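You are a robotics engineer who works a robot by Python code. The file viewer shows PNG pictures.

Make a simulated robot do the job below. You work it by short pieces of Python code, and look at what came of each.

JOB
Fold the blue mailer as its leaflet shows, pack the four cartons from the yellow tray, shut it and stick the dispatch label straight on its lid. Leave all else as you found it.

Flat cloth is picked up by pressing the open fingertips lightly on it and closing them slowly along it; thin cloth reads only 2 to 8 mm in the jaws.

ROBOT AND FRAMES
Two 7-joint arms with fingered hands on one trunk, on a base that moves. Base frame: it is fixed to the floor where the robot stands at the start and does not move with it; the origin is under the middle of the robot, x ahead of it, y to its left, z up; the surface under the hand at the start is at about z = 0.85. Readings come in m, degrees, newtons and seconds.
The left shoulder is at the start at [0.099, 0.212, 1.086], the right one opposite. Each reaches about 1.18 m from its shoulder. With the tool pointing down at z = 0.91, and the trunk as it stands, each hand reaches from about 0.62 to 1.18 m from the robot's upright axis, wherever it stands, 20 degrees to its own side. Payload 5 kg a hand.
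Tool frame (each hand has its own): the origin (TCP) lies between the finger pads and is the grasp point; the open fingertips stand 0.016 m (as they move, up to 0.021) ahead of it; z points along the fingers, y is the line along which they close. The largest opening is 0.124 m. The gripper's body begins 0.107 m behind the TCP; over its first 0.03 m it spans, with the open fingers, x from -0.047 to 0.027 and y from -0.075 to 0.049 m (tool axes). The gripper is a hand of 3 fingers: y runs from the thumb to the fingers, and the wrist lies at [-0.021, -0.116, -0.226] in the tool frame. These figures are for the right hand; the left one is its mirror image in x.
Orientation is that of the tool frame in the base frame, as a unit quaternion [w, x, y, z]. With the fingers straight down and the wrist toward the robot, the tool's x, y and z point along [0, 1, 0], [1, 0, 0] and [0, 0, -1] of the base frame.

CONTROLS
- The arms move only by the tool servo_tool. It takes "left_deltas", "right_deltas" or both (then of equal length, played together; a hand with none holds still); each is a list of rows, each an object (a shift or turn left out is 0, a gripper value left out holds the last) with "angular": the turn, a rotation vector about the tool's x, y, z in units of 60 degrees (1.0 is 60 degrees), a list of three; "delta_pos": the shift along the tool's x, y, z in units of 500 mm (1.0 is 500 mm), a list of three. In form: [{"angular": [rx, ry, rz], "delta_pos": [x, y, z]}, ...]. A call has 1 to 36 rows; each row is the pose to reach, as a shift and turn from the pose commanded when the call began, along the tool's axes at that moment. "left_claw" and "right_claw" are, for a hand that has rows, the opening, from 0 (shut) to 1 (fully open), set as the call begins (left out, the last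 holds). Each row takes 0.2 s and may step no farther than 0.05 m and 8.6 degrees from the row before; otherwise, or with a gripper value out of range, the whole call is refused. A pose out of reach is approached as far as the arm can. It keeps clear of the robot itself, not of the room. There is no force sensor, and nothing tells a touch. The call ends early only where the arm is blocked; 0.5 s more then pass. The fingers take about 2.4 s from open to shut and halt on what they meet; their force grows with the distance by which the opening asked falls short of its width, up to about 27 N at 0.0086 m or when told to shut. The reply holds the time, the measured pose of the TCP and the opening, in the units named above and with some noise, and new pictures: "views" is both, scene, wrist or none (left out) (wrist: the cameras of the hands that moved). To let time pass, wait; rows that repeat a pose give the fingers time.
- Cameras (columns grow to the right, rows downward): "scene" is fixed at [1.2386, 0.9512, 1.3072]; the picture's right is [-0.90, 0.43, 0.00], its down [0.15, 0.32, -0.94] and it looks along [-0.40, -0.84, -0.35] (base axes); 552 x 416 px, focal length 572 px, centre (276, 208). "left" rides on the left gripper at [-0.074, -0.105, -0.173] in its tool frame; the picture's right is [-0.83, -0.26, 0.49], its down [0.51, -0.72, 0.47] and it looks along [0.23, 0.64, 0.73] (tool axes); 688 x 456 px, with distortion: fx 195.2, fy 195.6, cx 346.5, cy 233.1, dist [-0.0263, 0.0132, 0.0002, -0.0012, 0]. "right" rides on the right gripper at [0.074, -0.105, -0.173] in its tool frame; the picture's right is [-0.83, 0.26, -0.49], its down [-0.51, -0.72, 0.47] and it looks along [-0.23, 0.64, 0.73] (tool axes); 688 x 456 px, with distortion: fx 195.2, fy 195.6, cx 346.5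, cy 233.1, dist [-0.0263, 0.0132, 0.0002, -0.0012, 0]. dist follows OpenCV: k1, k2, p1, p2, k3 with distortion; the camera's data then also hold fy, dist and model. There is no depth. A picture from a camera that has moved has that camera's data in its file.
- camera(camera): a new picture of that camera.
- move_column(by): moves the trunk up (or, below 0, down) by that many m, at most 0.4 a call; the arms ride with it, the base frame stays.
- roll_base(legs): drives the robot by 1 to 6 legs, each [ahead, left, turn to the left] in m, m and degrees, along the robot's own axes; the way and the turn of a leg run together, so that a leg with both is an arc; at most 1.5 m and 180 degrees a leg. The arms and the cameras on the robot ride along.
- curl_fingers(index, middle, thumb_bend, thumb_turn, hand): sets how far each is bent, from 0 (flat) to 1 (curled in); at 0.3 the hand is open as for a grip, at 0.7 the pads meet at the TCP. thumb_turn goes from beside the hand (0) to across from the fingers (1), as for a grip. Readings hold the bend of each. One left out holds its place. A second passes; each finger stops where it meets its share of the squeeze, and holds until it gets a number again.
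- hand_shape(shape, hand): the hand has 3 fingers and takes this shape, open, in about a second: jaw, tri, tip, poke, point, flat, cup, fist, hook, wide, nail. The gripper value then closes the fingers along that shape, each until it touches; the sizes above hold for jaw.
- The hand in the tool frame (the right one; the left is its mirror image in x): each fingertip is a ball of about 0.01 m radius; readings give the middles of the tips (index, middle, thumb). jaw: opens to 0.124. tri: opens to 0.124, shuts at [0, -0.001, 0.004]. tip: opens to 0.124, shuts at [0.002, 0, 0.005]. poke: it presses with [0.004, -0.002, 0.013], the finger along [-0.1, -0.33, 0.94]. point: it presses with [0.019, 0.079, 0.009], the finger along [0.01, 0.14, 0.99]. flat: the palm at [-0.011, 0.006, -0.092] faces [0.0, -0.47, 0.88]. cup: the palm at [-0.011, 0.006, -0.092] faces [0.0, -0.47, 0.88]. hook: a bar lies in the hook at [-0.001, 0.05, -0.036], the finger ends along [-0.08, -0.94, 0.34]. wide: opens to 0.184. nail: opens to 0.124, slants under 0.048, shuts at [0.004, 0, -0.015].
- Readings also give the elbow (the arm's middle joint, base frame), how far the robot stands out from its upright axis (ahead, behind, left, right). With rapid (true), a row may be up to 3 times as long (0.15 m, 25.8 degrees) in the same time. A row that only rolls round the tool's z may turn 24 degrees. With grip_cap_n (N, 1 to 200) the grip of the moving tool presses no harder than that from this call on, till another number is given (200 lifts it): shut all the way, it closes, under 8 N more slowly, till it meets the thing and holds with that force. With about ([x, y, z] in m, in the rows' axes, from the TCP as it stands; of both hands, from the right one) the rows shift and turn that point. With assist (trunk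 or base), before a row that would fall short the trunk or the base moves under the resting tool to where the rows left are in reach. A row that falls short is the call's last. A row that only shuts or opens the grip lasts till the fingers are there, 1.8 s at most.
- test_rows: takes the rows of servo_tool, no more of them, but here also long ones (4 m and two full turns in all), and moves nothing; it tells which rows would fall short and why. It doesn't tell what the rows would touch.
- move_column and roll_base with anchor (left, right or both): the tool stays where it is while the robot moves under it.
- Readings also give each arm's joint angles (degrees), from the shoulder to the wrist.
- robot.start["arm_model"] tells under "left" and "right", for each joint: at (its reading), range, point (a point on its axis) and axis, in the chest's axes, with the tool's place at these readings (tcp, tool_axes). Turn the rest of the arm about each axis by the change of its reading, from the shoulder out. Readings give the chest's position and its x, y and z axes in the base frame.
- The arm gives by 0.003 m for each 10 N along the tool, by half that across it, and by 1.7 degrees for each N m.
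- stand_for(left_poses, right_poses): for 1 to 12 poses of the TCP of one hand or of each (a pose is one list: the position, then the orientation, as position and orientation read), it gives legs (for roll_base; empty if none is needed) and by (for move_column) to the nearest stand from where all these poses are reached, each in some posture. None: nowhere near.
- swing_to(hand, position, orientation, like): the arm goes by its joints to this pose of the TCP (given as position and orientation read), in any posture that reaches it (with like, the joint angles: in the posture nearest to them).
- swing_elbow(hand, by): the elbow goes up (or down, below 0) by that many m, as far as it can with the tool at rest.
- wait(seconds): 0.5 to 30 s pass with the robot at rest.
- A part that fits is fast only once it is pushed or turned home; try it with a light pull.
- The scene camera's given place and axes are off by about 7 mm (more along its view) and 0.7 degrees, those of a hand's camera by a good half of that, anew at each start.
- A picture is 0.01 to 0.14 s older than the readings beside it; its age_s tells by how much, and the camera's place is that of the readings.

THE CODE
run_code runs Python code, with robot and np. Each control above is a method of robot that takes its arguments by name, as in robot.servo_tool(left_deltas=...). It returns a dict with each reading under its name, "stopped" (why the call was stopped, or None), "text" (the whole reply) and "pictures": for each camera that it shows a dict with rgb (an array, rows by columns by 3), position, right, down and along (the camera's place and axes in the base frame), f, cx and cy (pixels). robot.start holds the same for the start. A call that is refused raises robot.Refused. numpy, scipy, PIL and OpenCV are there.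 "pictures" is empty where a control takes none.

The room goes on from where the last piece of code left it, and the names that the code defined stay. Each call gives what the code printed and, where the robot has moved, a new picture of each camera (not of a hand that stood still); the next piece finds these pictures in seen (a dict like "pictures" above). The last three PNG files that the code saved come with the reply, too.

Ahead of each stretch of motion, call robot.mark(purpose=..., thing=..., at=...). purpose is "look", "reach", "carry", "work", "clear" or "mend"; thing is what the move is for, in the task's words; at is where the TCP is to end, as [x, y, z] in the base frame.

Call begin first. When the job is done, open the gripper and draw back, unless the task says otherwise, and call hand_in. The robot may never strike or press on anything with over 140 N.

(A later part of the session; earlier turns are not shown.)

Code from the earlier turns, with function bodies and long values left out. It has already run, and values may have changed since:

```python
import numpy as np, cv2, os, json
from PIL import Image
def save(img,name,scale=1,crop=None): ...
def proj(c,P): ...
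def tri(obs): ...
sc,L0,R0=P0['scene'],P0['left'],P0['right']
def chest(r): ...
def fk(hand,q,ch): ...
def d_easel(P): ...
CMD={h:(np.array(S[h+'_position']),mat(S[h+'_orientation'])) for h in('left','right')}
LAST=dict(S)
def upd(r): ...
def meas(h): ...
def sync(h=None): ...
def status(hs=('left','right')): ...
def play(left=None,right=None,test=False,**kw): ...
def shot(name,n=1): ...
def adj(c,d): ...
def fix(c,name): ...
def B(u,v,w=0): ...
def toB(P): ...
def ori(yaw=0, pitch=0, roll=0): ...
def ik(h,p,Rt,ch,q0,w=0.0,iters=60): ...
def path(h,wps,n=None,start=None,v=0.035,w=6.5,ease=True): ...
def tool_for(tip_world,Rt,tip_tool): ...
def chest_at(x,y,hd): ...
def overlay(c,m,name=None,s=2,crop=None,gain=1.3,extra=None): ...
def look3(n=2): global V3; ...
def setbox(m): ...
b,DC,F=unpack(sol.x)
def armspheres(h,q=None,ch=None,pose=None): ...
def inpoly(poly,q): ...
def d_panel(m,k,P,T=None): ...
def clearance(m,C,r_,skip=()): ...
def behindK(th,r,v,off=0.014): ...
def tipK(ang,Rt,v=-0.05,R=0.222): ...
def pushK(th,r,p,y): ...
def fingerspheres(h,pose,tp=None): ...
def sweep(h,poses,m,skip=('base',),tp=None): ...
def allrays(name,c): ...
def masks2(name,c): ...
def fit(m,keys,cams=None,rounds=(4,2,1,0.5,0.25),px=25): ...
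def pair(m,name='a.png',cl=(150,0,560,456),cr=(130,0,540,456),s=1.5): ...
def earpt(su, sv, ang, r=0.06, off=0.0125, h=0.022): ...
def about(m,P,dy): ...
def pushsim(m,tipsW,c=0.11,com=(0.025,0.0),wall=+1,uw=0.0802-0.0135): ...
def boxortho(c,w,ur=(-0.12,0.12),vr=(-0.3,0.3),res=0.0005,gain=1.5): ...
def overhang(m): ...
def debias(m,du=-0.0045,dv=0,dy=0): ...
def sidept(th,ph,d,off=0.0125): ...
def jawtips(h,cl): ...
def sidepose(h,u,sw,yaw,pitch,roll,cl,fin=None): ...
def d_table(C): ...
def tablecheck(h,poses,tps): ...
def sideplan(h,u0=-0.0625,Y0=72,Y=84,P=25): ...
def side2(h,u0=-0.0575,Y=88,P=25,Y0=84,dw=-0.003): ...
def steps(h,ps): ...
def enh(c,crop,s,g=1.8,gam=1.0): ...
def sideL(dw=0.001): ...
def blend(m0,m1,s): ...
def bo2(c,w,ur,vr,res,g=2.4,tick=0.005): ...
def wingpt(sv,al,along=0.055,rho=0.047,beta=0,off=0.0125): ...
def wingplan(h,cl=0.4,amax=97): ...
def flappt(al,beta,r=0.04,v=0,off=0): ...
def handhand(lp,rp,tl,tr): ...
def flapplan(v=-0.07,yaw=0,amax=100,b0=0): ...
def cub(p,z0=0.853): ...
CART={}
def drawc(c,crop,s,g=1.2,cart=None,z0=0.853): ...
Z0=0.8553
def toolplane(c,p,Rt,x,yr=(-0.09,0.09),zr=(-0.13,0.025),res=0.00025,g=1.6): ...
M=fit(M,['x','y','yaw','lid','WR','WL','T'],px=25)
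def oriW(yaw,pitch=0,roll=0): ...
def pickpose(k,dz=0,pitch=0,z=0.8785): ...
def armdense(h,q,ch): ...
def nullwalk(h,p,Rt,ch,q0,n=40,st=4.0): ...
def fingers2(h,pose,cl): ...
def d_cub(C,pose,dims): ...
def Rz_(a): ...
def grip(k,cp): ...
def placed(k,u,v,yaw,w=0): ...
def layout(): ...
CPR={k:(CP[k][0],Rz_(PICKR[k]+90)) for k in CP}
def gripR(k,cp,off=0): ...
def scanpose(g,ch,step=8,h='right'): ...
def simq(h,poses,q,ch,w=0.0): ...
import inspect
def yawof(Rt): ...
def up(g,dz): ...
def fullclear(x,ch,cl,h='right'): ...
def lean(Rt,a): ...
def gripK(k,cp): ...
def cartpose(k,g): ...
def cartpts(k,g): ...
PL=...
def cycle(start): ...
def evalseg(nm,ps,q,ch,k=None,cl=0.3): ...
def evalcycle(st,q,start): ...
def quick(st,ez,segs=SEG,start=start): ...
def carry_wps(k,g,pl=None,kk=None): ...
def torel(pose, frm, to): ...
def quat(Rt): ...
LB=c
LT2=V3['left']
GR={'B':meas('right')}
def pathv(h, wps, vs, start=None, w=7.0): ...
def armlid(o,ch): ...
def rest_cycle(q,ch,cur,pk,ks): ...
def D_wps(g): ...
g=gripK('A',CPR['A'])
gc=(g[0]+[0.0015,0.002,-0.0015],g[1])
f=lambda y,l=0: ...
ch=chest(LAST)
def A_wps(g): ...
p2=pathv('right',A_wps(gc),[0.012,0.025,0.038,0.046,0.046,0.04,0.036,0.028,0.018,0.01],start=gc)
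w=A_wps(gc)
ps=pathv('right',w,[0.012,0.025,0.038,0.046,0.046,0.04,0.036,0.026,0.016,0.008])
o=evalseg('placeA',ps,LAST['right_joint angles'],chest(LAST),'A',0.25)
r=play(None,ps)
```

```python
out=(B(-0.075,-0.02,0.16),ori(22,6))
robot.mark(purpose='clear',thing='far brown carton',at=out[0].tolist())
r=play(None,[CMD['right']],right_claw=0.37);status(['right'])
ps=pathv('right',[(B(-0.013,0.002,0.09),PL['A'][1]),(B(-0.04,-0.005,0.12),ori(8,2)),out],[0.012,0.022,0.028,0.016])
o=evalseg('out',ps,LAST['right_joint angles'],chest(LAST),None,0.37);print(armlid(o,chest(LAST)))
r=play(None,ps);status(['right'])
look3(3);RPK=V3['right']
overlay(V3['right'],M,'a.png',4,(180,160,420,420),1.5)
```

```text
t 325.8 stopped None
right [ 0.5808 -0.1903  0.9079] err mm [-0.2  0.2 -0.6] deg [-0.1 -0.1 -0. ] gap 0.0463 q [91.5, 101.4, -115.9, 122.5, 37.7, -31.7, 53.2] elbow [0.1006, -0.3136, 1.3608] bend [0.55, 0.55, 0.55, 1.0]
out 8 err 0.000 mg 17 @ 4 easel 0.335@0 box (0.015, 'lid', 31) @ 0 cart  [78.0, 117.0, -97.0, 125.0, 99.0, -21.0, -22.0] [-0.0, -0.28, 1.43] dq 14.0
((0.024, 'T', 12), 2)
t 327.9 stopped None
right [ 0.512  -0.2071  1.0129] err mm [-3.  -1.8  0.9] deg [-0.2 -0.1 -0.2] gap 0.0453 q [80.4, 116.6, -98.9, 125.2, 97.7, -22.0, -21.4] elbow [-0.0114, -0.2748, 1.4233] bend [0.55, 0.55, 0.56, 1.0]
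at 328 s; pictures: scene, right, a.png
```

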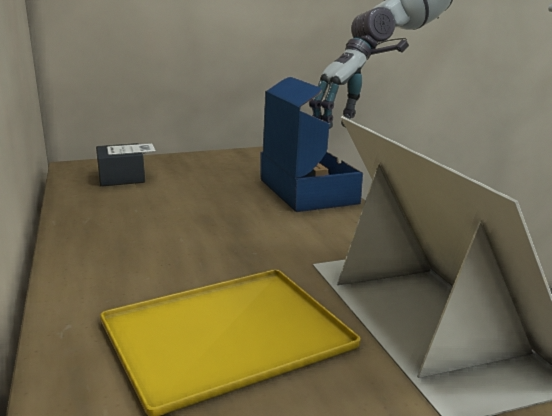

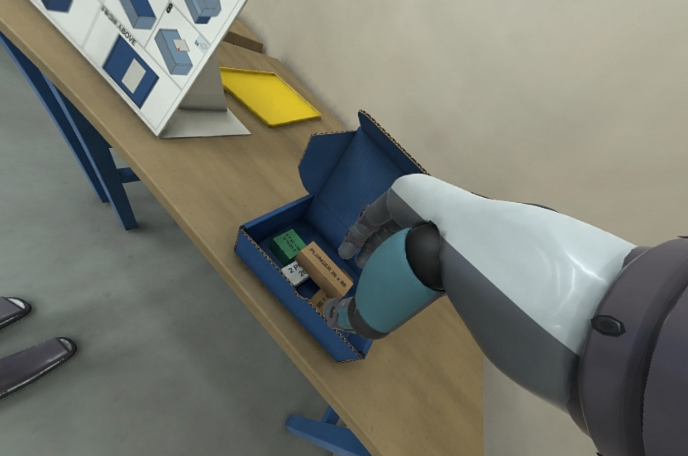

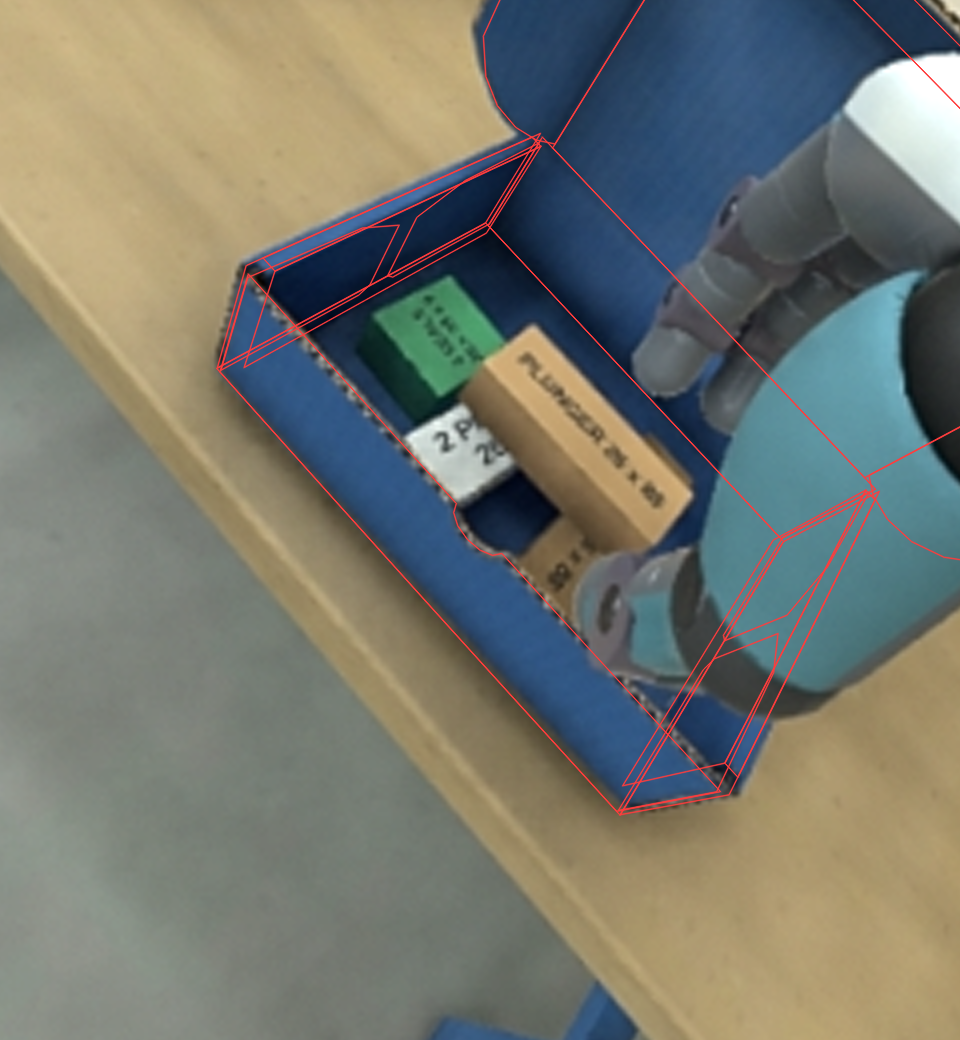

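```python
M=fit(M,['x','y','yaw','lid','T','WL','WR'],px=12);setbox(M)
CL=0.37
def wingpose(h,al,beta,along=0.11,rho=0.04,off=0.0113,yaw=58,pitch=52):
    sv=-1 if h=='right' else 1;return tool_for(wingpt(sv,al,along,rho,beta,off),ori(-sv*yaw,pitch),jawtips(h,CL)[0])
KW=[(64,2,0.113),(80,3,0.113),(94,6,0.112),(98,14,0.109),(98,25,0.106),(98,36,0.104),(98,47,0.102),(98,56,0.101)]
ST2=(0.03,0.06,-6);ch2=chest_at(*ST2)
for h in('left','right'):
    pre=wingpose(h,64,2,0.113,off=0.035);print(h,pre[0].round(3))
    Wk=nullwalk(h,*pre,ch2,np.array([66,53,-25,87,94,-60,-34.]))
    for q in Wk[::5]:
        o=simq(h,[wingpose(h,*k) for k in KW],q,ch2)
        A=[armdense(h,x[0],ch2) for x in o]
        print('  ',q.round(),fk(h,q,ch2)[2][3].round(2),'mg',round(min(x[3] for x in o)),'err',round(max(x[1] for x in o),3),'easel',round(min((d_easel(C)-r_).min() for C,r_,_ in A),3),'wall',round(min(((C[:,1]+0.787+0.125*C[:,0])-r_).min() for C,r_,_ in A),3),'table',round(min((d_table(C)-r_).min() for C,r_,_ in A),3),o[-1][0].round())
```

```text
fit 3900 {'x': 0.5932, 'y': -0.1917, 'yaw': -6.3, 'lid': 2.5, 'T': 58.0, 'WL': 66.0, 'WR': 63.5}
left [ 0.662 -0.011  1.018]
   [ 20. -18.  16. 109.  64. -82. -67.] [0.17 0.12 0.93] mg 1 err 0.0 easel 0.077 wall 0.816 table 0.08 [  7. -22.  14. 111.  66. -79. -78.]
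   [ 18.  -7.   7. 109.  70. -71. -62.] [0.16 0.2  0.9 ] mg 13 err 0.0 easel 0.077 wall 0.838 table 0.08 [  5. -10.   4. 111.  72. -67. -73.]
   [ 17.   4.  -2. 109.  76. -59. -58.] [0.17 0.29 0.9 ] mg 24 err 0.0 easel 0.077 wall 0.838 table 0.08 [  5.   1.  -5. 111.  78. -55. -70.]
   [ 19.  15. -11. 109.  83. -47. -55.] [0.18 0.37 0.92] mg 31 err 0.0 easel 0.077 wall 0.838 table 0.08 [  7.  13. -15. 111.  84. -42. -67.]
   [ 22.  26. -21. 109.  89. -36. -54.] [0.21 0.45 0.95] mg 31 err 0.0 easel 0.077 wall 0.838 table 0.08 [ 11.  24. -25. 111.  91. -30. -66.]
   [ 27.  35. -32. 109.  97. -25. -55.] [0.24 0.51 0.99] mg 31 err 0.0 easel 0.077 wall 0.838 table 0.08 [ 16.  32. -34. 111. 100. -20. -69.]
   [ 33.  41. -42. 109. 108. -16. -61.] [0.27 0.54 1.04] mg 31 err 0.0 easel 0.077 wall 0.838 table 0.08 [ 20.  36. -40. 111. 107. -15. -73.]
   [ 38.  45. -50. 109. 121. -11. -70.] [0.29 0.56 1.07] mg 31 err 0.0 easel 0.077 wall 0.838 table 0.08 [ 23.  39. -45. 111. 115. -11. -79.]
   [ 42.  47. -55. 109. 135.  -9. -82.] [0.3  0.57 1.09] mg 30 err 0.0 easel 0.077 wall 0.838 table 0.08 [ 26.  41. -49. 111. 128.  -8. -90.]
   [ 45.  48. -58. 109. 149.  -7. -95.] [0.31 0.58 1.1 ] mg 15 err 0.0 easel 0.077 wall 0.838 table 0.08 [  28.   42.  -53.  111.  143.   -6. -103.]
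right [ 0.62  -0.383  1.018]
   [  38.    2.   51.   89.   75. -111.  -71.] [ 0.26 -0.22  0.96] mg 2 err 0.0 easel 0.45 wall 0.222 table 0.073 [  27.   -5.   53.   95.   77. -113.  -78.]
   [  31.    9.   41.   89.   85. -101.  -69.] [ 0.2  -0.27  0.94] mg 13 err 0.0 easel 0.523 wall 0.222 table 0.073 [  20.    2.   43.   95.   86. -102.  -76.]
   [ 25.  17.  31.  89.  95. -91. -69.] [ 0.15 -0.32  0.94] mg 24 err 0.0 easel 0.552 wall 0.222 table 0.073 [ 13.  10.  34.  95.  96. -91. -76.]
   [ 20.  25.  22.  89. 105. -80. -71.] [ 0.11 -0.38  0.96] mg 35 err 0.0 easel 0.552 wall 0.222 table 0.073 [  8.  19.  25.  95. 105. -80. -78.]
   [ 17.  34.  13.  89. 116. -70. -75.] [ 0.07 -0.44  0.99] mg 46 err 0.0 easel 0.552 wall 0.222 table 0.073 [  4.  29.  16.  95. 115. -69. -82.]
   [ 15.  43.   5.  89. 128. -62. -80.] [ 0.05 -0.49  1.03] mg 37 err 0.0 easel 0.552 wall 0.211 table 0.073 [  2.  38.   8.  95. 127. -60. -88.]
   [ 15.  52.  -5.  89. 140. -56. -88.] [ 0.04 -0.53  1.08] mg 24 err 0.0 easel 0.552 wall 0.188 table 0.073 [  1.  47.  -1.  95. 139. -53. -96.]
   [ 17.  59. -14.  89. 152. -51. -96.] [ 0.04 -0.57  1.12] mg 10 err 0.0 easel 0.552 wall 0.154 table 0.073 [   2.   55.  -10.   95.  153.  -48. -106.]
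at 328 s; pictures: none, as the robot has not moved
```

```python
SC4=fix(shot('scene',8),'scene')
save(enh(SC4,(85,130,170,195),12,1.3),'a.png')
for nm in('L0','R0','R1','R2','R3','R4','L3','L4','RT1','LT1'):
    c=globals()[nm];uv=proj(c,np.array([[0.95,-0.48,0.935]]))[0];print(nm,uv.round(),np.linalg.norm(c['position']-[0.95,-0.48,0.935]).round(2))
uv=proj(L0,np.array([[0.95,-0.48,0.935]]))[0].astype(int)
save(enh(L0,(uv[0]-50,uv[1]-45,uv[0]+50,uv[1]+45),10,1.1),'b.png')
```

```text
L0 [571. 133.] 0.55
R0 [365. 164.] 0.67
R1 [365. 164.] 0.67
R2 [564. 498.] 0.44
R3 [712. 610.] 0.42
R4 [778. 652.] 0.42
L3 [477. -38.] 0.58
L4 [479. -91.] 0.56
RT1 [366. 271.] 0.63
LT1 [322. 114.] 0.71
at 328 s; pictures: a.png, b.png
```

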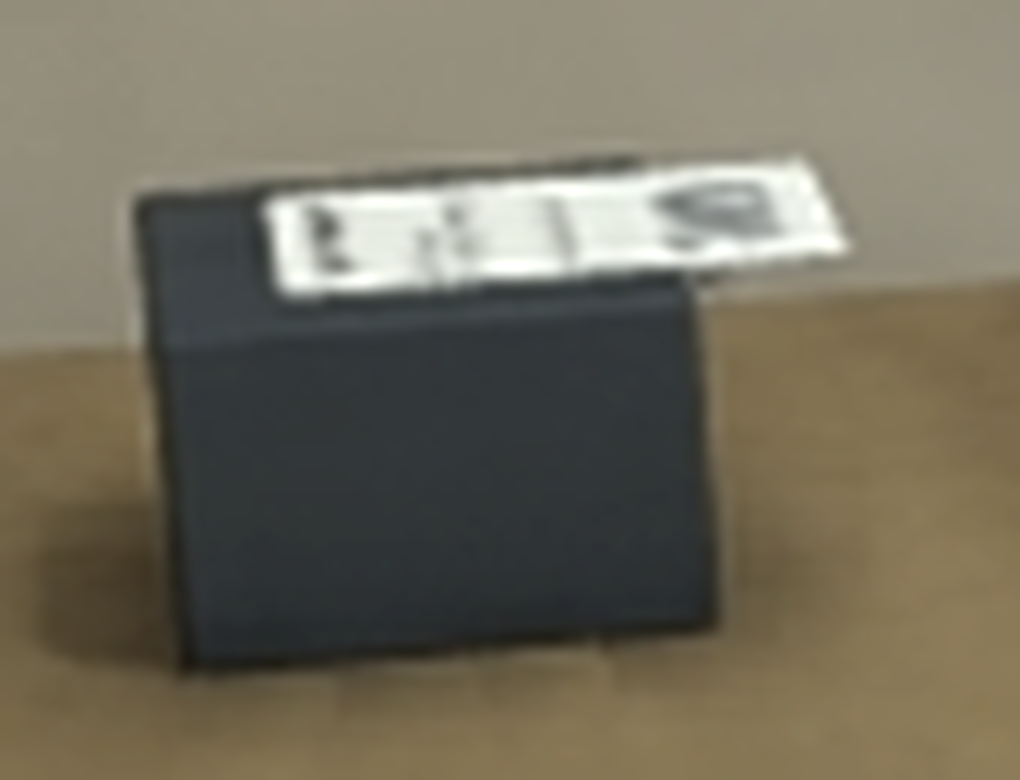

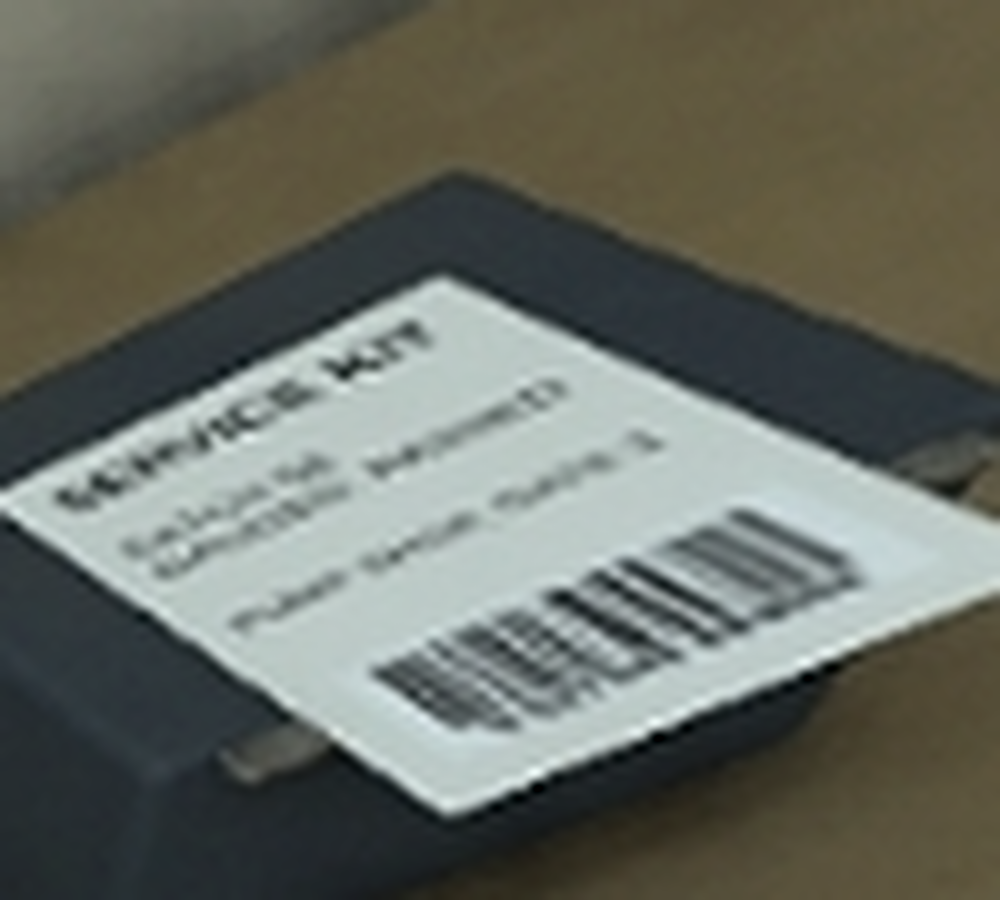

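```python
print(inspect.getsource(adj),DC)
for nm,c in(('LB',LB),('LT2',LT2),('L0',L0)):
    uv=proj(c,np.array([[0.95,-0.48,0.935]]))[0];print(nm,uv.round(),np.linalg.norm(c['position']-[0.95,-0.48,0.935]).round(2),c['position'])
sc_px=np.array([[262,198],[283,297],[850,250],[805,160]])/12+[85,130]
l_px=np.array([[445,275],[-10,495],[452,817],[1060,565]])/10+[uv.astype(int)[0]-50,uv.astype(int)[1]-45]
for cc in(L0,fix(L0,'left')):
    P=[tri([(SC4,a),(cc,b)]) for a,b in zip(sc_px,l_px)];print([(p.round(4).tolist(),round(e[0],4)) for p,e in P])
    P=np.array([p for p,e in P]);print(np.linalg.norm(P-np.roll(P,1,0),axis=1),np.degrees(np.arctan2(*(P[0]+P[1]-P[2]-P[3])[[1,0]])))
LABP=P
```

```text
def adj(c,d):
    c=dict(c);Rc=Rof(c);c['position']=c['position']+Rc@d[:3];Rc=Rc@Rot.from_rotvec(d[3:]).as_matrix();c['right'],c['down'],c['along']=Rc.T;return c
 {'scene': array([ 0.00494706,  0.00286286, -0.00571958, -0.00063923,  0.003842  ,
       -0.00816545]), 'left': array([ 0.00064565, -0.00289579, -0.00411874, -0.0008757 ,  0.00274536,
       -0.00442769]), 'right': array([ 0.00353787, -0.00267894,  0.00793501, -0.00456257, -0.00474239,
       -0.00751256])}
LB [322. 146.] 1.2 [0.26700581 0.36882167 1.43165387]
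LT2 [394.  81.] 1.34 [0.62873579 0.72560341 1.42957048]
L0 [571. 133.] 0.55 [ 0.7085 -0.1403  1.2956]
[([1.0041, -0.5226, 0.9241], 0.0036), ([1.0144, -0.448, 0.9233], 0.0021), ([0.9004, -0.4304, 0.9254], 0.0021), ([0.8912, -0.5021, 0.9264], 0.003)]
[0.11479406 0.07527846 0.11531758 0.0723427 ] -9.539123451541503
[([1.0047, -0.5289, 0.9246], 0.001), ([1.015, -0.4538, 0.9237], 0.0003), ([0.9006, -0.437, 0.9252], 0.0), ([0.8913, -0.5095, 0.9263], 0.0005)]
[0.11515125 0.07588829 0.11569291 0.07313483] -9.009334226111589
at 328 s; pictures: none, as the robot has not moved
```

```python
def report(h,nm,ps,q,ch):
    o=simq(h,ps,q,ch);A=[armdense(h,x[0],ch) for x in o]
    print(' ',h,nm,len(ps),'mg',round(min(x[3] for x in o)),'err',round(max(x[1] for x in o),3),'easel',round(min((d_easel(C)-r_).min() for C,r_,_ in A),3),'wall',round(min(((C[:,1]+0.787+0.125*C[:,0])-r_).min() for C,r_,_ in A),3),'table',round(min((d_table(C)-r_).min() for C,r_,_ in A),3),o[-1][0].round(),o[-1][2][3].round(2),'dq',np.abs(np.diff([q]+[x[0] for x in o],axis=0)).max().round())
    return o
blk=(B(0.094,-0.0,0.062),ori(80,15))
labg=(np.array([0.908,-0.475,0.925]),oriW(-9,62))
labp=(B(-0.046,-0.0205,0.108),ori(0,71.5))
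tk0=(B(-0.03,0.0,0.175),ori(-8,18));tk1=(B(-0.03,0.0,0.105),ori(-8,18))
pin=(B(0.05,-0.02,0.09),ori(-60,25))
for ST2 in[(0.0,0.05,-6),(-0.03,0.02,-3.1)]:
    ch2=chest_at(*ST2);print(ST2)
    for h,q0 in(('left',[19,15,-11,109,83,-47,-55]),('left',[24,30,-26,109,92,-32,-54]),('right',[20,25,22,89,105,-80,-71]),('right',[30,40,0,89,120,-62,-70])):
        pre=wingpose(h,64,2,0.113,off=0.035);q=ik(h,*pre,ch2,q0,0,50)[0];print(q.round())
        o=report(h,'wing',[wingpose(h,*k) for k in KW],q,ch2)
        chain=[('blk',blk),('lab',labg),('labp',labp)] if h=='right' else [('tk0',tk0),('tk1',tk1),('pin',pin)]
        for nm,g_ in chain: o=report(h,nm,path(h,[g_],start=o[-1][4:6]),o[-1][0],ch2)
```

```text
(0.0, 0.05, -6)
[ 22.  15. -11. 105.  85. -48. -57.]
  left wing 8 mg 34 err 0.0 easel 0.077 wall 0.838 table 0.08 [ 10.  13. -13. 107.  86. -44. -68.] [0.08 0.35 0.9 ] dq 4.0
  left tk0 11 mg 0 err 0.001 easel 0.118 wall 0.597 table 0.096 [ 15. -23. -32. 116. -32. -77.   9.] [0.08 0.05 0.94] dq 15.0
  left tk1 3 mg 1 err 0.0 easel 0.352 wall 0.596 table 0.169 [ 11. -20. -31. 112. -32. -69.  13.] [0.06 0.07 0.93] dq 3.0
  left pin 9 mg 5 err 0.0 easel 0.16 wall 0.607 table 0.121 [ 33.   2. -30.  96.  42. -59. -29.] [0.25 0.23 0.94] dq 11.0
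[ 26.  29. -24. 105.  96. -33. -58.]
  left wing 8 mg 34 err 0.0 easel 0.077 wall 0.838 table 0.08 [ 15.  26. -27. 107.  97. -29. -69.] [0.13 0.44 0.94] dq 5.0
  left tk0 11 mg 0 err 0.001 easel 0.118 wall 0.597 table 0.096 [ 15. -23. -32. 116. -32. -77.   9.] [0.08 0.05 0.94] dq 19.0
  left tk1 3 mg 1 err 0.0 easel 0.352 wall 0.596 table 0.169 [ 11. -20. -31. 112. -32. -69.  13.] [0.06 0.07 0.93] dq 3.0
  left pin 9 mg 5 err 0.0 easel 0.16 wall 0.607 table 0.121 [ 33.   2. -30.  96.  42. -59. -29.] [0.25 0.23 0.94] dq 11.0
[ 24.  25.  20.  86. 104. -79. -71.]
  right wing 8 mg 37 err 0.0 easel 0.552 wall 0.222 table 0.073 [ 11.  19.  22.  93. 104. -78. -78.] [ 0.02 -0.34  0.92] dq 4.0
  right blk 8 mg 29 err 0.0 easel 0.344 wall 0.255 table 0.083 [ 41.  23. -13.  80.  76. -86. -66.] [ 0.23 -0.37  1.01] dq 6.0
  right lab 16 mg 24 err 0.0 easel 0.357 wall 0.337 table 0.023 [  45.    1.   33.   55.  101.  -28. -117.] [ 0.28 -0.22  0.99] dq 8.0
  right labp 15 mg 0 err 0.001 easel 0.369 wall 0.367 table 0.004 [  -7.  -23.   18.  117.  109.  -29. -119.] [-0.09  0.02  0.93] dq 6.0
[ 20.  39.   4.  86. 122. -64. -78.]
  right wing 8 mg 42 err 0.0 easel 0.552 wall 0.216 table 0.073 [  6.  35.   7.  93. 122. -62. -85.] [-0.03 -0.44  0.98] dq 4.0
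  right blk 8 mg 42 err 0.0 easel 0.344 wall 0.245 table 0.083 [ 46.  35. -31.  80.  91. -73. -64.] [ 0.22 -0.45  1.06] dq 7.0
  right lab 16 mg 28 err 0.0 easel 0.357 wall 0.287 table 0.02 [  42.    5.   24.   55.  112.  -23. -121.] [ 0.27 -0.25  0.99] dq 8.0
  right labp 15 mg 3 err 0.0 easel 0.368 wall 0.367 table 0.003 [  -8.  -20.   15.  117.  113.  -26. -122.] [-0.1   0.    0.93] dq 6.0
(-0.03, 0.02, -3.1)
[ 26.  15. -11.  99.  89. -51. -61.]
  left wing 8 mg 36 err 0.0 easel 0.077 wall 0.838 table 0.08 [ 14.  13. -13. 102.  90. -47. -70.] [0.07 0.32 0.91] dq 3.0
  left tk0 11 mg 0 err 0.001 easel 0.118 wall 0.597 table 0.096 [ 17. -23. -29. 115. -28. -76.   6.] [0.07 0.02 0.94] dq 15.0
  left tk1 3 mg 1 err 0.0 easel 0.352 wall 0.596 table 0.169 [ 13. -20. -29. 111. -27. -68.   9.] [0.04 0.05 0.93] dq 3.0
  left pin 9 mg 5 err 0.0 easel 0.174 wall 0.607 table 0.126 [ 35.   0. -28.  91.  46. -60. -34.] [0.23 0.2  0.95] dq 11.0
[ 30.  27. -25.  99. 101. -38. -63.]
  left wing 8 mg 39 err 0.0 easel 0.077 wall 0.838 table 0.08 [ 19.  25. -26. 102. 101. -34. -72.] [0.1  0.41 0.94] dq 4.0
  left tk0 11 mg 2 err 0.0 easel 0.118 wall 0.596 table 0.096 [ 18. -21. -30. 115. -27. -77.   8.] [0.08 0.03 0.94] dq 21.0
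  left tk1 3 mg 3 err 0.0 easel 0.352 wall 0.596 table 0.169 [ 14. -18. -30. 111. -26. -69.  11.] [0.05 0.06 0.92] dq 3.0
  left pin 9 mg 7 err 0.0 easel 0.17 wall 0.607 table 0.127 [ 36.   2. -30.  91.  47. -59. -33.] [0.23 0.21 0.96] dq 11.0
[ 23.  24.  20.  87. 102. -77. -71.]
  right wing 8 mg 40 err 0.0 easel 0.552 wall 0.222 table 0.073 [ 11.  18.  22.  94. 102. -75. -78.] [ 0.01 -0.36  0.92] dq 3.0
  right blk 8 mg 30 err 0.0 easel 0.344 wall 0.255 table 0.083 [ 42.  23. -13.  78.  75. -85. -65.] [ 0.23 -0.39  1.01] dq 6.0
  right lab 16 mg 24 err 0.0 easel 0.357 wall 0.337 table 0.024 [  46.    1.   35.   53.  103.  -26. -122.] [ 0.27 -0.24  1.  ] dq 9.0
  right labp 15 mg 0 err 0.002 easel 0.37 wall 0.367 table 0.006 [  -6.  -23.   16.  115.  112.  -25. -125.] [-0.11 -0.01  0.93] dq 6.0
[ 19.  39.   5.  87. 121. -61. -77.]
  right wing 8 mg 44 err 0.0 easel 0.552 wall 0.208 table 0.073 [  6.  34.   7.  94. 120. -59. -85.] [-0.03 -0.47  0.97] dq 3.0
  right blk 8 mg 44 err 0.0 easel 0.344 wall 0.226 table 0.083 [ 47.  34. -32.  78.  90. -71. -63.] [ 0.23 -0.46  1.06] dq 7.0
  right lab 16 mg 27 err 0.0 easel 0.357 wall 0.268 table 0.023 [  44.    4.   28.   53.  113.  -23. -125.] [ 0.26 -0.26  0.99] dq 9.0
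  right labp 15 mg 0 err 0.0 easel 0.368 wall 0.367 table 0.005 [  -6.  -23.   16.  115.  113.  -25. -126.] [-0.11 -0.01  0.93] dq 6.0
at 328 s; pictures: none, as the robot has not moved
```

```python
def palmup(Rt): return Rt@Rz_(180)
def scan(h,g_,ch,q0,step=6):
    Wk=nullwalk(h,*g_,ch,np.array(q0,float),n=60)
    for q in Wk[::step]:
        C,r_,pts=armdense(h,q,ch);print('    ',q.round(),pts[3].round(2),'table',round((d_table(C)-r_).min(),3),'wall',round(((C[:,1]+0.787+0.125*C[:,0])-r_).min(),3))
ST2=(-0.02,0.06,-6);ch2=chest_at(*ST2)
print('under pick');scan('right',labg,ch2,[42,5,24,55,112,-23,-121]);scan('right',labg,ch2,[60,25,-40,55,-10,23,40])
print('under place');scan('right',labp,ch2,[-8,-20,15,117,113,-26,-122]);scan('right',labp,ch2,[0,40,-20,117,-30,30,0])
labg2=(np.array([0.908,-0.475,0.925]),palmup(oriW(-9,80)));labp2=(B(-0.046,-0.0205,0.113),palmup(ori(0,68)))
print('top pick');scan('right',labg2,ch2,[60,25,-40,55,-10,-40,-150]);scan('right',labg2,ch2,[60,25,-40,55,10,-40,150])
print('top place');scan('right',labp2,ch2,[20,50,-10,120,30,-60,150])
```

```text
under pick
     [  44.   15.    3.   48.  159.  -18. -148.] [ 0.24 -0.31  1.01] table 0.024 wall 0.357
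     [  44.   12.   11.   48.  140.  -20. -137.] [ 0.25 -0.29  1.01] table 0.024 wall 0.357
     [  46.    7.   22.   48.  121.  -23. -128.] [ 0.26 -0.26  1.01] table 0.024 wall 0.357
     [  48.    2.   35.   48.  104.  -29. -123.] [ 0.28 -0.23  1.02] table 0.024 wall 0.357
     [  53.   -2.   50.   48.   88.  -36. -121.] [ 0.31 -0.2   1.04] table 0.024 wall 0.357
     [  58.   -6.   66.   48.   73.  -43. -123.] [ 0.34 -0.18  1.07] table 0.024 wall 0.357
     [  65.   -8.   83.   48.   60.  -50. -127.] [ 0.37 -0.17  1.1 ] table 0.024 wall 0.357
     [  72.   -8.  101.   48.   47.  -56. -133.] [ 0.39 -0.17  1.14] table 0.024 wall 0.357
     [  79.   -5.  118.   48.   35.  -61. -140.] [ 0.41 -0.19  1.18] table 0.024 wall 0.357
     [  85.   -1.  135.   48.   22.  -65. -147.] [ 0.42 -0.22  1.22] table 0.024 wall 0.357
     [  81.   -4.  123.   48. -149.   62.   38.] [ 0.41 -0.2   1.2 ] table 0.024 wall 0.357
     [  74.   -7.  106.   48. -136.   58.   45.] [ 0.4  -0.18  1.16] table 0.024 wall 0.357
     [  67.   -8.   89.   48. -124.   52.   51.] [ 0.38 -0.17  1.11] table 0.024 wall 0.357
     [  60.   -7.   72.   48. -111.   45.   56.] [ 0.35 -0.17  1.08] table 0.024 wall 0.357
     [ 54.  -4.  55.  48. -97.  38.  58.] [ 0.32 -0.19  1.04] table 0.024 wall 0.357
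     [ 49.   1.  39.  48. -81.  31.  58.] [ 0.29 -0.22  1.02] table 0.024 wall 0.357
     [ 46.   6.  26.  48. -64.  25.  54.] [ 0.27 -0.25  1.01] table 0.024 wall 0.357
     [ 45.  10.  14.  48. -46.  21.  46.] [ 0.25 -0.28  1.01] table 0.024 wall 0.357
     [ 44.  14.   5.  48. -27.  18.  36.] [ 0.25 -0.31  1.01] table 0.024 wall 0.357
     [44. 18. -3. 48. -8. 17. 24.] [ 0.24 -0.33  1.01] table 0.024 wall 0.357
     [ 44.  21. -10.  48.  11.  17.  12.] [ 0.23 -0.35  1.02] table 0.024 wall 0.357
     [ 45.  24. -19.  48.  30.  18.   1.] [ 0.23 -0.37  1.03] table 0.024 wall 0.351
     [ 47.  28. -29.  48.  49.  21.  -9.] [ 0.23 -0.39  1.05] table 0.024 wall 0.341
     [ 50.  32. -42.  48.  66.  26. -16.] [ 0.24 -0.42  1.07] table 0.024 wall 0.33
     [ 55.  35. -58.  48.  82.  31. -20.] [ 0.25 -0.44  1.1 ] table 0.024 wall 0.31
     [ 62.  38. -75.  48.  96.  37. -20.] [ 0.26 -0.45  1.13] table 0.024 wall 0.297
     [ 69.  38. -93.  48. 108.  44. -18.] [ 0.28 -0.46  1.17] table 0.024 wall 0.294
     [  77.   37. -112.   48.  119.   50.  -15.] [ 0.3  -0.45  1.2 ] table 0.024 wall 0.302
     [  83.   34. -130.   48.  130.   55.  -10.] [ 0.33 -0.44  1.23] table 0.024 wall 0.321
under place
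     [  -8.   -3.    3.  115.  160.  -12. -161.] [-0.14 -0.12  0.9 ] table 0.099 wall 0.565
     [  -8.   -7.    6.  115.  142.  -14. -145.] [-0.14 -0.09  0.91] table 0.099 wall 0.568
     [  -7.  -12.   10.  115.  125.  -18. -130.] [-0.12 -0.05  0.91] table 0.099 wall 0.568
     [ -5. -20.  16. 115. -69.  26.  60.] [-0.1   0.    0.92] table 0.099 wall 0.568
     [ -7. -11.  10. 115. -53.  18.  48.] [-0.12 -0.06  0.91] table 0.099 wall 0.568
     [ -8.  -6.   6. 115. -36.  14.  34.] [-0.14 -0.1   0.9 ] table 0.099 wall 0.568
     [ -8.  -2.   3. 115. -19.  12.  18.] [-0.14 -0.12  0.9 ] table 0.099 wall 0.564
     [ -9.   1.   1. 115.  -1.  12.   2.] [-0.15 -0.15  0.9 ] table 0.099 wall 0.55
     [ -9.   4.  -1. 115.  16.  12. -14.] [-0.15 -0.17  0.9 ] table 0.099 wall 0.526
     [ -8.   7.  -4. 115.  34.  14. -30.] [-0.15 -0.2   0.91] table 0.099 wall 0.498
     [ -8.  12.  -7. 115.  51.  17. -45.] [-0.15 -0.24  0.91] table 0.099 wall 0.459
     [ -6.  20. -14. 115.  68.  25. -57.] [-0.14 -0.3   0.92] table 0.099 wall 0.4
     [ -2.  31. -23. 115.  80.  36. -63.] [-0.11 -0.38  0.95] table 0.099 wall 0.323
     [  5.  41. -36. 115.  89.  49. -65.] [-0.06 -0.45  0.99] table 0.099 wall 0.257
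     [ 15.  49. -52. 115.  95.  61. -65.] [-0.01 -0.5   1.04] table 0.099 wall 0.215
     [ 28.  54. -68. 115. 100.  70. -63.] [ 0.04 -0.53  1.08] table 0.099 wall 0.193
     [ 42.  55. -85. 115. 104.  79. -62.] [ 0.09 -0.54  1.12] table 0.099 wall 0.185
     [  56.   55. -102.  115.  109.   87.  -59.] [ 0.14 -0.55  1.15] table 0.099 wall 0.188
     [  69.   52. -119.  115.  114.   96.  -56.] [ 0.2  -0.54  1.19] table 0.099 wall 0.203
     [  81.   46. -135.  115.  121.  105.  -51.] [ 0.26 -0.51  1.23] table 0.099 wall 0.234
top pick
     [  54.   28.  -28.   57.   31.  -50. -169.] [ 0.27 -0.4   1.09] table 0.038 wall 0.338
     [  60.   34.  -46.   57.   40.  -45. -159.] [ 0.27 -0.44  1.13] table 0.038 wall 0.315
     [  67.   38.  -65.   57.   47.  -40. -151.] [ 0.28 -0.46  1.17] table 0.038 wall 0.291
     [  76.   40.  -84.   57.   54.  -34. -143.] [ 0.29 -0.47  1.22] table 0.038 wall 0.281
     [  85.   40. -103.   57.   60.  -28. -135.] [ 0.31 -0.47  1.26] table 0.038 wall 0.283
     [  93.   37. -121.   57.   66.  -21. -127.] [ 0.33 -0.46  1.31] table 0.038 wall 0.299
     [ 100.   32. -140.   57.   71.  -14. -117.] [ 0.36 -0.43  1.34] table 0.038 wall 0.328
     [ 51.  10.   8.  57.  10. -57. 169.] [ 0.29 -0.28  1.04] table 0.038 wall 0.338
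     [ 53.   2.  25.  57.  -0. -58. 158.] [ 0.32 -0.22  1.05] table 0.038 wall 0.338
     [ 58.  -5.  41.  57. -11. -57. 147.] [ 0.34 -0.17  1.07] table 0.038 wall 0.338
     [ 64. -11.  58.  57. -21. -55. 136.] [ 0.37 -0.14  1.11] table 0.038 wall 0.338
     [ 72. -14.  76.  57. -30. -51. 126.] [ 0.4  -0.12  1.16] table 0.038 wall 0.338
     [ 80. -15.  93.  57. -39. -46. 117.] [ 0.42 -0.12  1.21] table 0.038 wall 0.338
     [ 89. -13. 111.  57. -47. -40. 107.] [ 0.44 -0.13  1.27] table 0.038 wall 0.338
     [ 96.  -9. 128.  57. -55. -33.  98.] [ 0.45 -0.16  1.32] table 0.038 wall 0.338
top place
     [ 12. -11.   2. 129.  -9. -99. 172.] [ 0.03 -0.07  0.9 ] table 0.108 wall 0.554
at 328 s; pictures: none, as the robot has not moved
```

```python
tk0=(B(-0.04,-0.02,0.175),ori(-35,18));tk1=(B(-0.04,-0.02,0.105),ori(-35,18))
for h,q0 in(('left',[19,15,-11,109,83,-47,-55]),('left',[24,30,-26,109,92,-32,-54]),('left',[33,41,-42,109,108,-16,-61]),('right',[20,39,4,86,122,-64,-78]),('right',[20,50,-5,86,135,-56,-88])):
    pre=wingpose(h,64,2,0.113,off=0.035);q=ik(h,*pre,ch2,q0,0,50)[0];print(q.round())
    o=report(h,'wing',[wingpose(h,*k) for k in KW],q,ch2)
    chain=[('blk',blk),('lab',labg),('labp',labp)] if h=='right' else [('tk0',tk0),('tk1',tk1),('pin',pin)]
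    for nm,g_ in chain: o=report(h,nm,path(h,[g_],start=o[-1][4:6]),o[-1][0],ch2)
BN=tuple(LAST['robot x, y, heading']);print('roll')
for s in np.linspace(0,1,6):
    st=tuple(np.array(BN)+(np.array(ST2)-BN)*s);ch=chest_at(*st);row=[]
    for h in('left','right'):
        q=LAST[h+'_joint angles'];p,Rt,pts,ax=fk(h,q,ch);C,r_,_=armdense(h,q,ch);row.append((p.round(2).tolist(),fullclear((q,0,0,0,p,Rt),ch,0.4,h),round(((C[:,1]+0.787+0.125*C[:,0])-r_).min(),3)))
    print(row)
for h in('left','right'):
    s0=torel(CMD[h],BN,ST2);pre=wingpose(h,64,2,0.113,off=0.035)
    report(h,'approach',path(h,[pre],start=s0),LAST[h+'_joint angles'],ch2)
```

```text
[ 24.  14. -11. 102.  85. -48. -58.]
  left wing 8 mg 35 err 0.0 easel 0.077 wall 0.838 table 0.08 [ 12.  12. -14. 105.  86. -44. -68.] [0.08 0.35 0.9 ] dq 3.0
  left tk0 7 mg 8 err 0.0 easel 0.121 wall 0.62 table 0.104 [ 23. -15. -29. 114.  -0. -78.  -7.] [0.14 0.12 0.93] dq 18.0
  left tk1 3 mg 9 err 0.0 easel 0.315 wall 0.62 table 0.169 [ 19. -12. -29. 110.   1. -70.  -7.] [0.11 0.14 0.92] dq 4.0
  left pin 5 mg 13 err 0.0 easel 0.171 wall 0.621 table 0.124 [ 34.  -2. -26.  92.  41. -61. -33.] [0.23 0.21 0.95] dq 11.0
[ 29.  27. -25. 102.  96. -34. -58.]
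  left wing 8 mg 37 err 0.0 easel 0.077 wall 0.838 table 0.08 [ 17.  25. -27. 105.  97. -29. -69.] [0.12 0.44 0.94] dq 4.0
  left tk0 7 mg 16 err 0.0 easel 0.121 wall 0.62 table 0.104 [ 28.  -7. -35. 114.   4. -78.   3.] [0.18 0.17 0.93] dq 24.0
  left tk1 3 mg 17 err 0.0 easel 0.292 wall 0.62 table 0.169 [ 24.  -4. -35. 110.   3. -69.   3.] [0.15 0.2  0.92] dq 4.0
  left pin 5 mg 20 err 0.0 easel 0.153 wall 0.621 table 0.127 [ 38.   5. -35.  92.  45. -54. -25.] [0.27 0.26 0.96] dq 11.0
[ 36.  37. -39. 102. 111. -22. -65.]
  left wing 8 mg 37 err 0.0 easel 0.077 wall 0.838 table 0.08 [ 24.  33. -39. 105. 110. -19. -75.] [0.17 0.49 0.98] dq 5.0
  left tk0 7 mg 0 err 0.167 easel 0.121 wall 0.538 table 0.104 [ 139.  -18. -147.  116.  164.   45.  -12.] [0.37 0.07 1.63] dq 35.0
  left tk1 3 mg 0 err 0.206 easel 0.391 wall 0.516 table 0.223 [ 130.  -18. -147.  113.  164.   49.  -14.] [0.39 0.06 1.57] dq 8.0
  left pin 5 mg 0 err 0.142 easel 0.156 wall 0.548 table 0.146 [ 109.    9. -139.   92.  134.   22.  -24.] [0.49 0.27 1.42] dq 12.0
[ 23.  39.   3.  82. 122. -66. -79.]
  right wing 8 mg 42 err 0.0 easel 0.552 wall 0.22 table 0.073 [ 10.  35.   6.  90. 122. -63. -86.] [-0.02 -0.43  0.98] dq 4.0
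  right blk 8 mg 41 err 0.0 easel 0.344 wall 0.248 table 0.083 [ 48.  33. -32.  76.  91. -74. -66.] [ 0.22 -0.43  1.07] dq 7.0
  right lab 16 mg 29 err 0.0 easel 0.357 wall 0.303 table 0.024 [  46.    6.   26.   48.  115.  -25. -126.] [ 0.27 -0.25  1.01] dq 8.0
  right labp 15 mg 5 err 0.0 easel 0.368 wall 0.367 table 0.006 [  -6.  -18.   15.  115.  113.  -24. -121.] [-0.1  -0.01  0.92] dq 6.0
[ 24.  48.  -8.  82. 136. -58. -86.]
  right wing 8 mg 28 err 0.0 easel 0.552 wall 0.2 table 0.073 [  9.  45.  -4.  90. 136. -55. -94.] [-0.03 -0.49  1.03] dq 4.0
  right blk 8 mg 31 err 0.0 easel 0.344 wall 0.21 table 0.083 [ 54.  39. -45.  76. 101. -66. -67.] [ 0.23 -0.46  1.11] dq 8.0
  right lab 16 mg 30 err 0.0 easel 0.357 wall 0.263 table 0.024 [  46.    7.   22.   48.  122.  -23. -128.] [ 0.26 -0.26  1.01] dq 8.0
  right labp 15 mg 8 err 0.0 easel 0.368 wall 0.367 table 0.007 [  -7.  -15.   12.  115.  119.  -21. -126.] [-0.12 -0.03  0.91] dq 6.0
roll
[([0.75, 0.68, 1.25], (np.float64(0.1348125590539823), (0.722, 'WL', 29)), np.float64(1.475)), ([0.51, -0.21, 1.01], (np.float64(0.3649899902630979), (0.04, 'T', 38)), np.float64(0.441))]
[([0.71, 0.61, 1.25], (np.float64(0.13397733971221237), (0.651, 'WL', 29)), np.float64(1.407)), ([0.46, -0.27, 1.01], (np.float64(0.4430844379490409), (0.074, 'PR', 34)), np.float64(0.374))]
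[([0.67, 0.54, 1.25], (np.float64(0.14765968918613845), (0.582, 'WL', 29)), np.float64(1.338)), ([0.42, -0.34, 1.01], (np.float64(0.5215381582305173), (0.09, 'SR', 28)), np.float64(0.308))]
[([0.63, 0.47, 1.25], (np.float64(0.16520525307531467), (0.516, 'WL', 29)), np.float64(1.27)), ([0.37, -0.4, 1.01], (np.float64(0.6002006341290884), (0.141, 'SR', 29)), np.float64(0.241))]
[([0.59, 0.4, 1.25], (np.float64(0.18560291232182738), (0.453, 'WL', 29)), np.float64(1.202)), ([0.32, -0.47, 1.01], (np.float64(0.6789893213752256), (0.208, 'SR', 29)), np.float64(0.175))]
[([0.56, 0.34, 1.25], (np.float64(0.207456650605798), (0.397, 'WL', 29)), np.float64(1.133)), ([0.28, -0.54, 1.01], (np.float64(0.7578551402943409), (0.282, 'SR', 29)), np.float64(0.108))]
  left approach 14 mg 25 err 0.0 easel 0.065 wall 0.883 table 0.141 [ 33.  34. -34. 102. 105. -26. -61.] [0.23 0.5  1.01] dq 8.0
  right approach 12 mg 0 err 0.191 easel 0.59 wall 0.076 table 0.153 [  33.   62.  -34.   82.  163.  -50. -103.] [ 0.05 -0.58  1.16] dq 47.0
at 328 s; pictures: none, as the robot has not moved
```

```python
ST2=(-0.02,0.06,-6);BN=tuple(LAST['robot x, y, heading']);th=ST2[2]-BN[2]
d=Rz_(-BN[2]-th/2)@np.array([ST2[0]-BN[0],ST2[1]-BN[1],0]);print(d,th)
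robot.mark(purpose='reach',thing='wings of the mailer lid',at=torel(CMD['right'],BN,ST2)[0].tolist())
r=robot.roll_base(legs=[[float(d[0]),float(d[1]),float(th)]]);upd(r);sync()
status();print(LAST['robot x, y, heading'],LAST['chest position'],LAST['stands out'])
```

```text
[-0.18123895 -0.32941567  0.        ] -2.9
t 331.5 stopped None
left [0.5597 0.3374 1.2537] err mm [0. 0. 0.] deg [0. 0. 0.] gap 0.0587 q [63.3, 74.0, -33.3, 116.8, 100.6, -77.4, -14.7] elbow [0.2035, 0.7052, 1.3054] bend [0.51, 0.51, 0.51, 1.0]
right [ 0.2777 -0.5327  1.0118] err mm [0. 0. 0.] deg [0. 0. 0.] gap 0.0453 q [80.4, 116.6, -98.9, 125.2, 97.6, -22.0, -21.3] elbow [-0.2484, -0.5732, 1.4246] bend [0.55, 0.55, 0.56, 1.0]
[-0.0182, 0.0556, -6.1] [-0.0251, 0.0625, 1.3729] [0.617, 0.26, 0.758, 0.747]
at 332 s; pictures: scene, right, left
```

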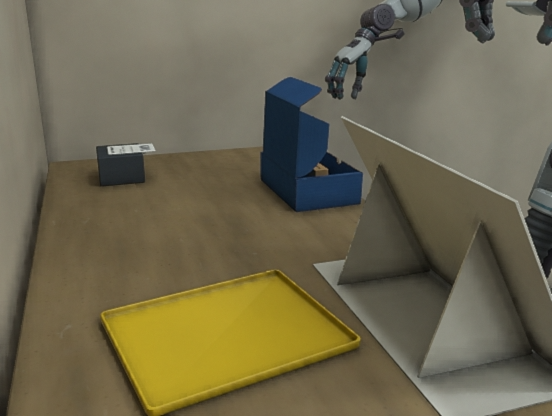

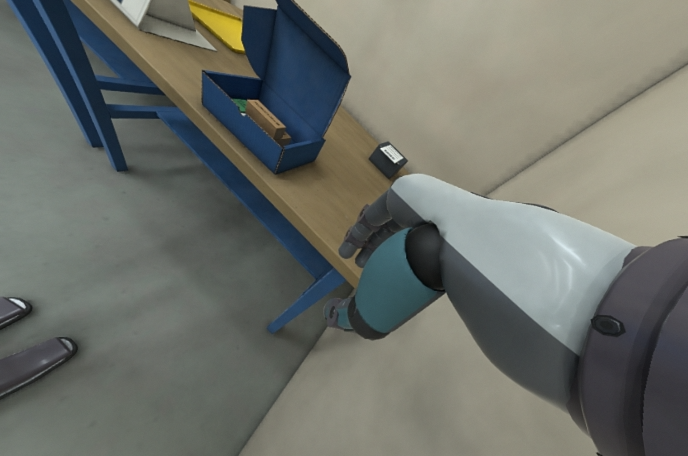

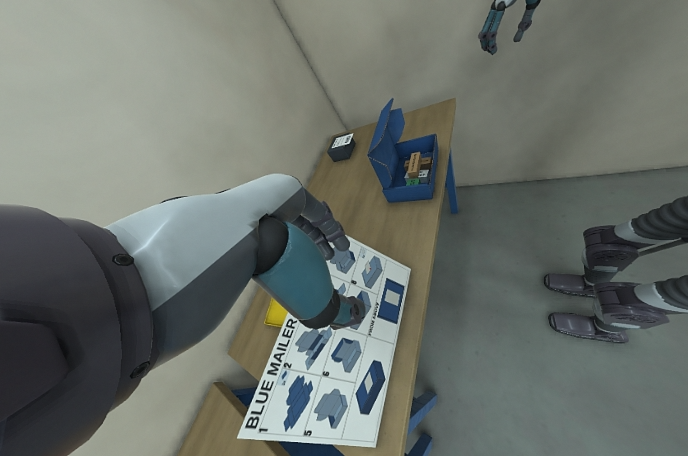

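```python
ch=chest(LAST)
def jointswing(h,q1,n=20,m=None):
    q0=np.array(LAST[h+'_joint angles'],float);res=[]
    for s in np.linspace(0,1,n):
        q=q0+(q1-q0)*s;p,Rt,pts,ax=fk(h,q,ch);C,r_,_=armdense(h,q,ch);C2,r2=fingers2(h,(p,Rt),0.4);C=np.r_[C,C2];r_=np.r_[r_,r2]
        res.append((p,(d_easel(C)-r_).min(),clearance(m or M,C,r_,('base',))[0],((C[:,1]+0.787+0.125*C[:,0])-r_).min(),(d_table(C)-r_).min()))
    print(h,'easel %.3f box %.3f wall %.3f table %.3f'%tuple(min(x[i] for x in res) for i in(1,2,3,4)),[x[0].round(2).tolist() for x in res[::4]])
PRE={};QP={}
for h,q0 in(('left',[26,22,-19,102,92,-40,-57]),('right',[23,39,3,82,122,-66,-79])):
    sv=-1 if h=='right' else 1
    PRE[h]=tool_for(B(0.02,sv*0.195,0.19),ori(-sv*58,50),jawtips(h,CL)[0])
    QP[h]=ik(h,*PRE[h],ch,q0,0,50)[0];print(PRE[h][0].round(3),QP[h].round(),fk(h,QP[h],ch)[2][3].round(2));jointswing(h,QP[h])
    o=report(h,'wing',path(h,[wingpose(h,64,2,0.113,off=0.025)],start=PRE[h])+[wingpose(h,*k) for k in KW],QP[h],ch)
    chain=[('blk',blk)] if h=='right' else [('tk0',tk0),('tk1',tk1),('pin',pin)]
    for nm,g_ in chain: o=report(h,nm,path(h,[g_],start=o[-1][4:6],v=0.02),o[-1][0],ch)
o=report('left','servo',path('left',[PRE['left']]),LAST['left_joint angles'],ch)
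```

```text
[0.63  0.029 1.023] [ 22.  27. -17. 108.  90. -40. -53.] [0.17 0.46 0.96]
left easel 0.090 box 0.049 wall 0.856 table 0.134 [[0.56, 0.34, 1.25], [0.59, 0.26, 1.2], [0.61, 0.18, 1.15], [0.62, 0.11, 1.11], [0.63, 0.06, 1.06]]
  left wing 10 mg 37 err 0.0 easel 0.069 wall 0.838 table 0.08 [ 15.  20. -22. 105.  91. -34. -68.] [0.11 0.41 0.92] dq 4.0
  left tk0 11 mg 12 err 0.0 easel 0.113 wall 0.62 table 0.095 [ 26. -11. -32. 114.   1. -78.  -1.] [0.16 0.15 0.93] dq 13.0
  left tk1 4 mg 13 err 0.0 easel 0.302 wall 0.62 table 0.169 [ 21.  -8. -33. 110.   1. -70.  -2.] [0.13 0.17 0.91] dq 3.0
  left pin 6 mg 16 err 0.0 easel 0.161 wall 0.621 table 0.124 [ 36.   1. -31.  92.  43. -57. -29.] [0.25 0.24 0.95] dq 9.0
[ 0.581 -0.415  1.023] [ 19.  43.   7.  85. 124. -68. -78.] [ 0.03 -0.49  1.03]
right easel 0.498 box 0.020 wall 0.080 table 0.134 [[0.28, -0.53, 1.01], [0.41, -0.51, 1.04], [0.52, -0.44, 1.06], [0.59, -0.38, 1.08], [0.61, -0.38, 1.07]]
  right wing 10 mg 41 err 0.0 easel 0.552 wall 0.187 table 0.073 [ 10.  35.   6.  90. 122. -63. -86.] [-0.02 -0.43  0.98] dq 3.0
  right blk 11 mg 41 err 0.0 easel 0.344 wall 0.247 table 0.08 [ 48.  33. -31.  76.  91. -74. -67.] [ 0.22 -0.43  1.07] dq 5.0
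  left servo 13 mg 23 err 0.0 easel 0.094 wall 0.917 table 0.171 [ 30.  41. -34. 108. 104. -24. -57.] [0.21 0.55 1.03] dq 7.0
at 332 s; pictures: none, as the robot has not moved
```

```python
PRE['right']=tool_for(B(-0.005,-0.225,0.185),ori(56,48),jawtips('right',CL)[0]);QP['right']=ik('right',*PRE['right'],ch,[20,42,6,85,123,-67,-78],0,50)[0];jointswing('right',QP['right']);print(QP['right'].round())
for h in('right','left'):
    robot.mark(purpose='reach',thing=h+' wing of the mailer lid',at=PRE[h][0].tolist())
    r=robot.swing_to(hand=h,position=PRE[h][0].tolist(),orientation=quat(PRE[h][1]),like=[float(x) for x in QP[h]]);upd(r);CMD[h]=PRE[h]
status()
look3(3)
M=fit(M,['x','y','yaw','lid','T','WL','WR'],px=12);setbox(M)
overlay(V3['left'],M,'a.png',2,None,1.4);overlay(V3['right'],M,'b.png',2,None,1.3)
```

```text
right easel 0.511 box 0.029 wall 0.080 table 0.131 [[0.28, -0.53, 1.01], [0.4, -0.51, 1.04], [0.51, -0.44, 1.06], [0.57, -0.39, 1.08], [0.59, -0.39, 1.06]]
[ 14.  45.  11.  87. 124. -67. -78.]
t 338.7 stopped None
left [0.6304 0.0295 1.0227] err mm [ 0.6  0.  -0.1] deg [ 0.2 -0.  -0.2] gap 0.0586 q [35.4, 45.6, -42.6, 107.8, 114.2, -18.0, -63.5] elbow [0.2266, 0.5738, 1.0615] bend [0.51, 0.51, 0.51, 1.0]
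right [ 0.5515 -0.443   1.0192] err mm [ 0.4 -0.4  0.4] deg [ 0.1  0.1 -0.1] gap 0.0453 q [13.3, 45.9, 9.5, 86.9, 125.4, -66.0, -78.3] elbow [-0.0099, -0.503, 1.0446] bend [0.55, 0.55, 0.56, 1.0]
fit 3392 {'x': 0.5922, 'y': -0.1927, 'yaw': -5.9, 'lid': 2.5, 'T': 58.0, 'WL': 58.0, 'WR': 69.5}
at 339 s; pictures: scene, right, left, a.png, b.png
```

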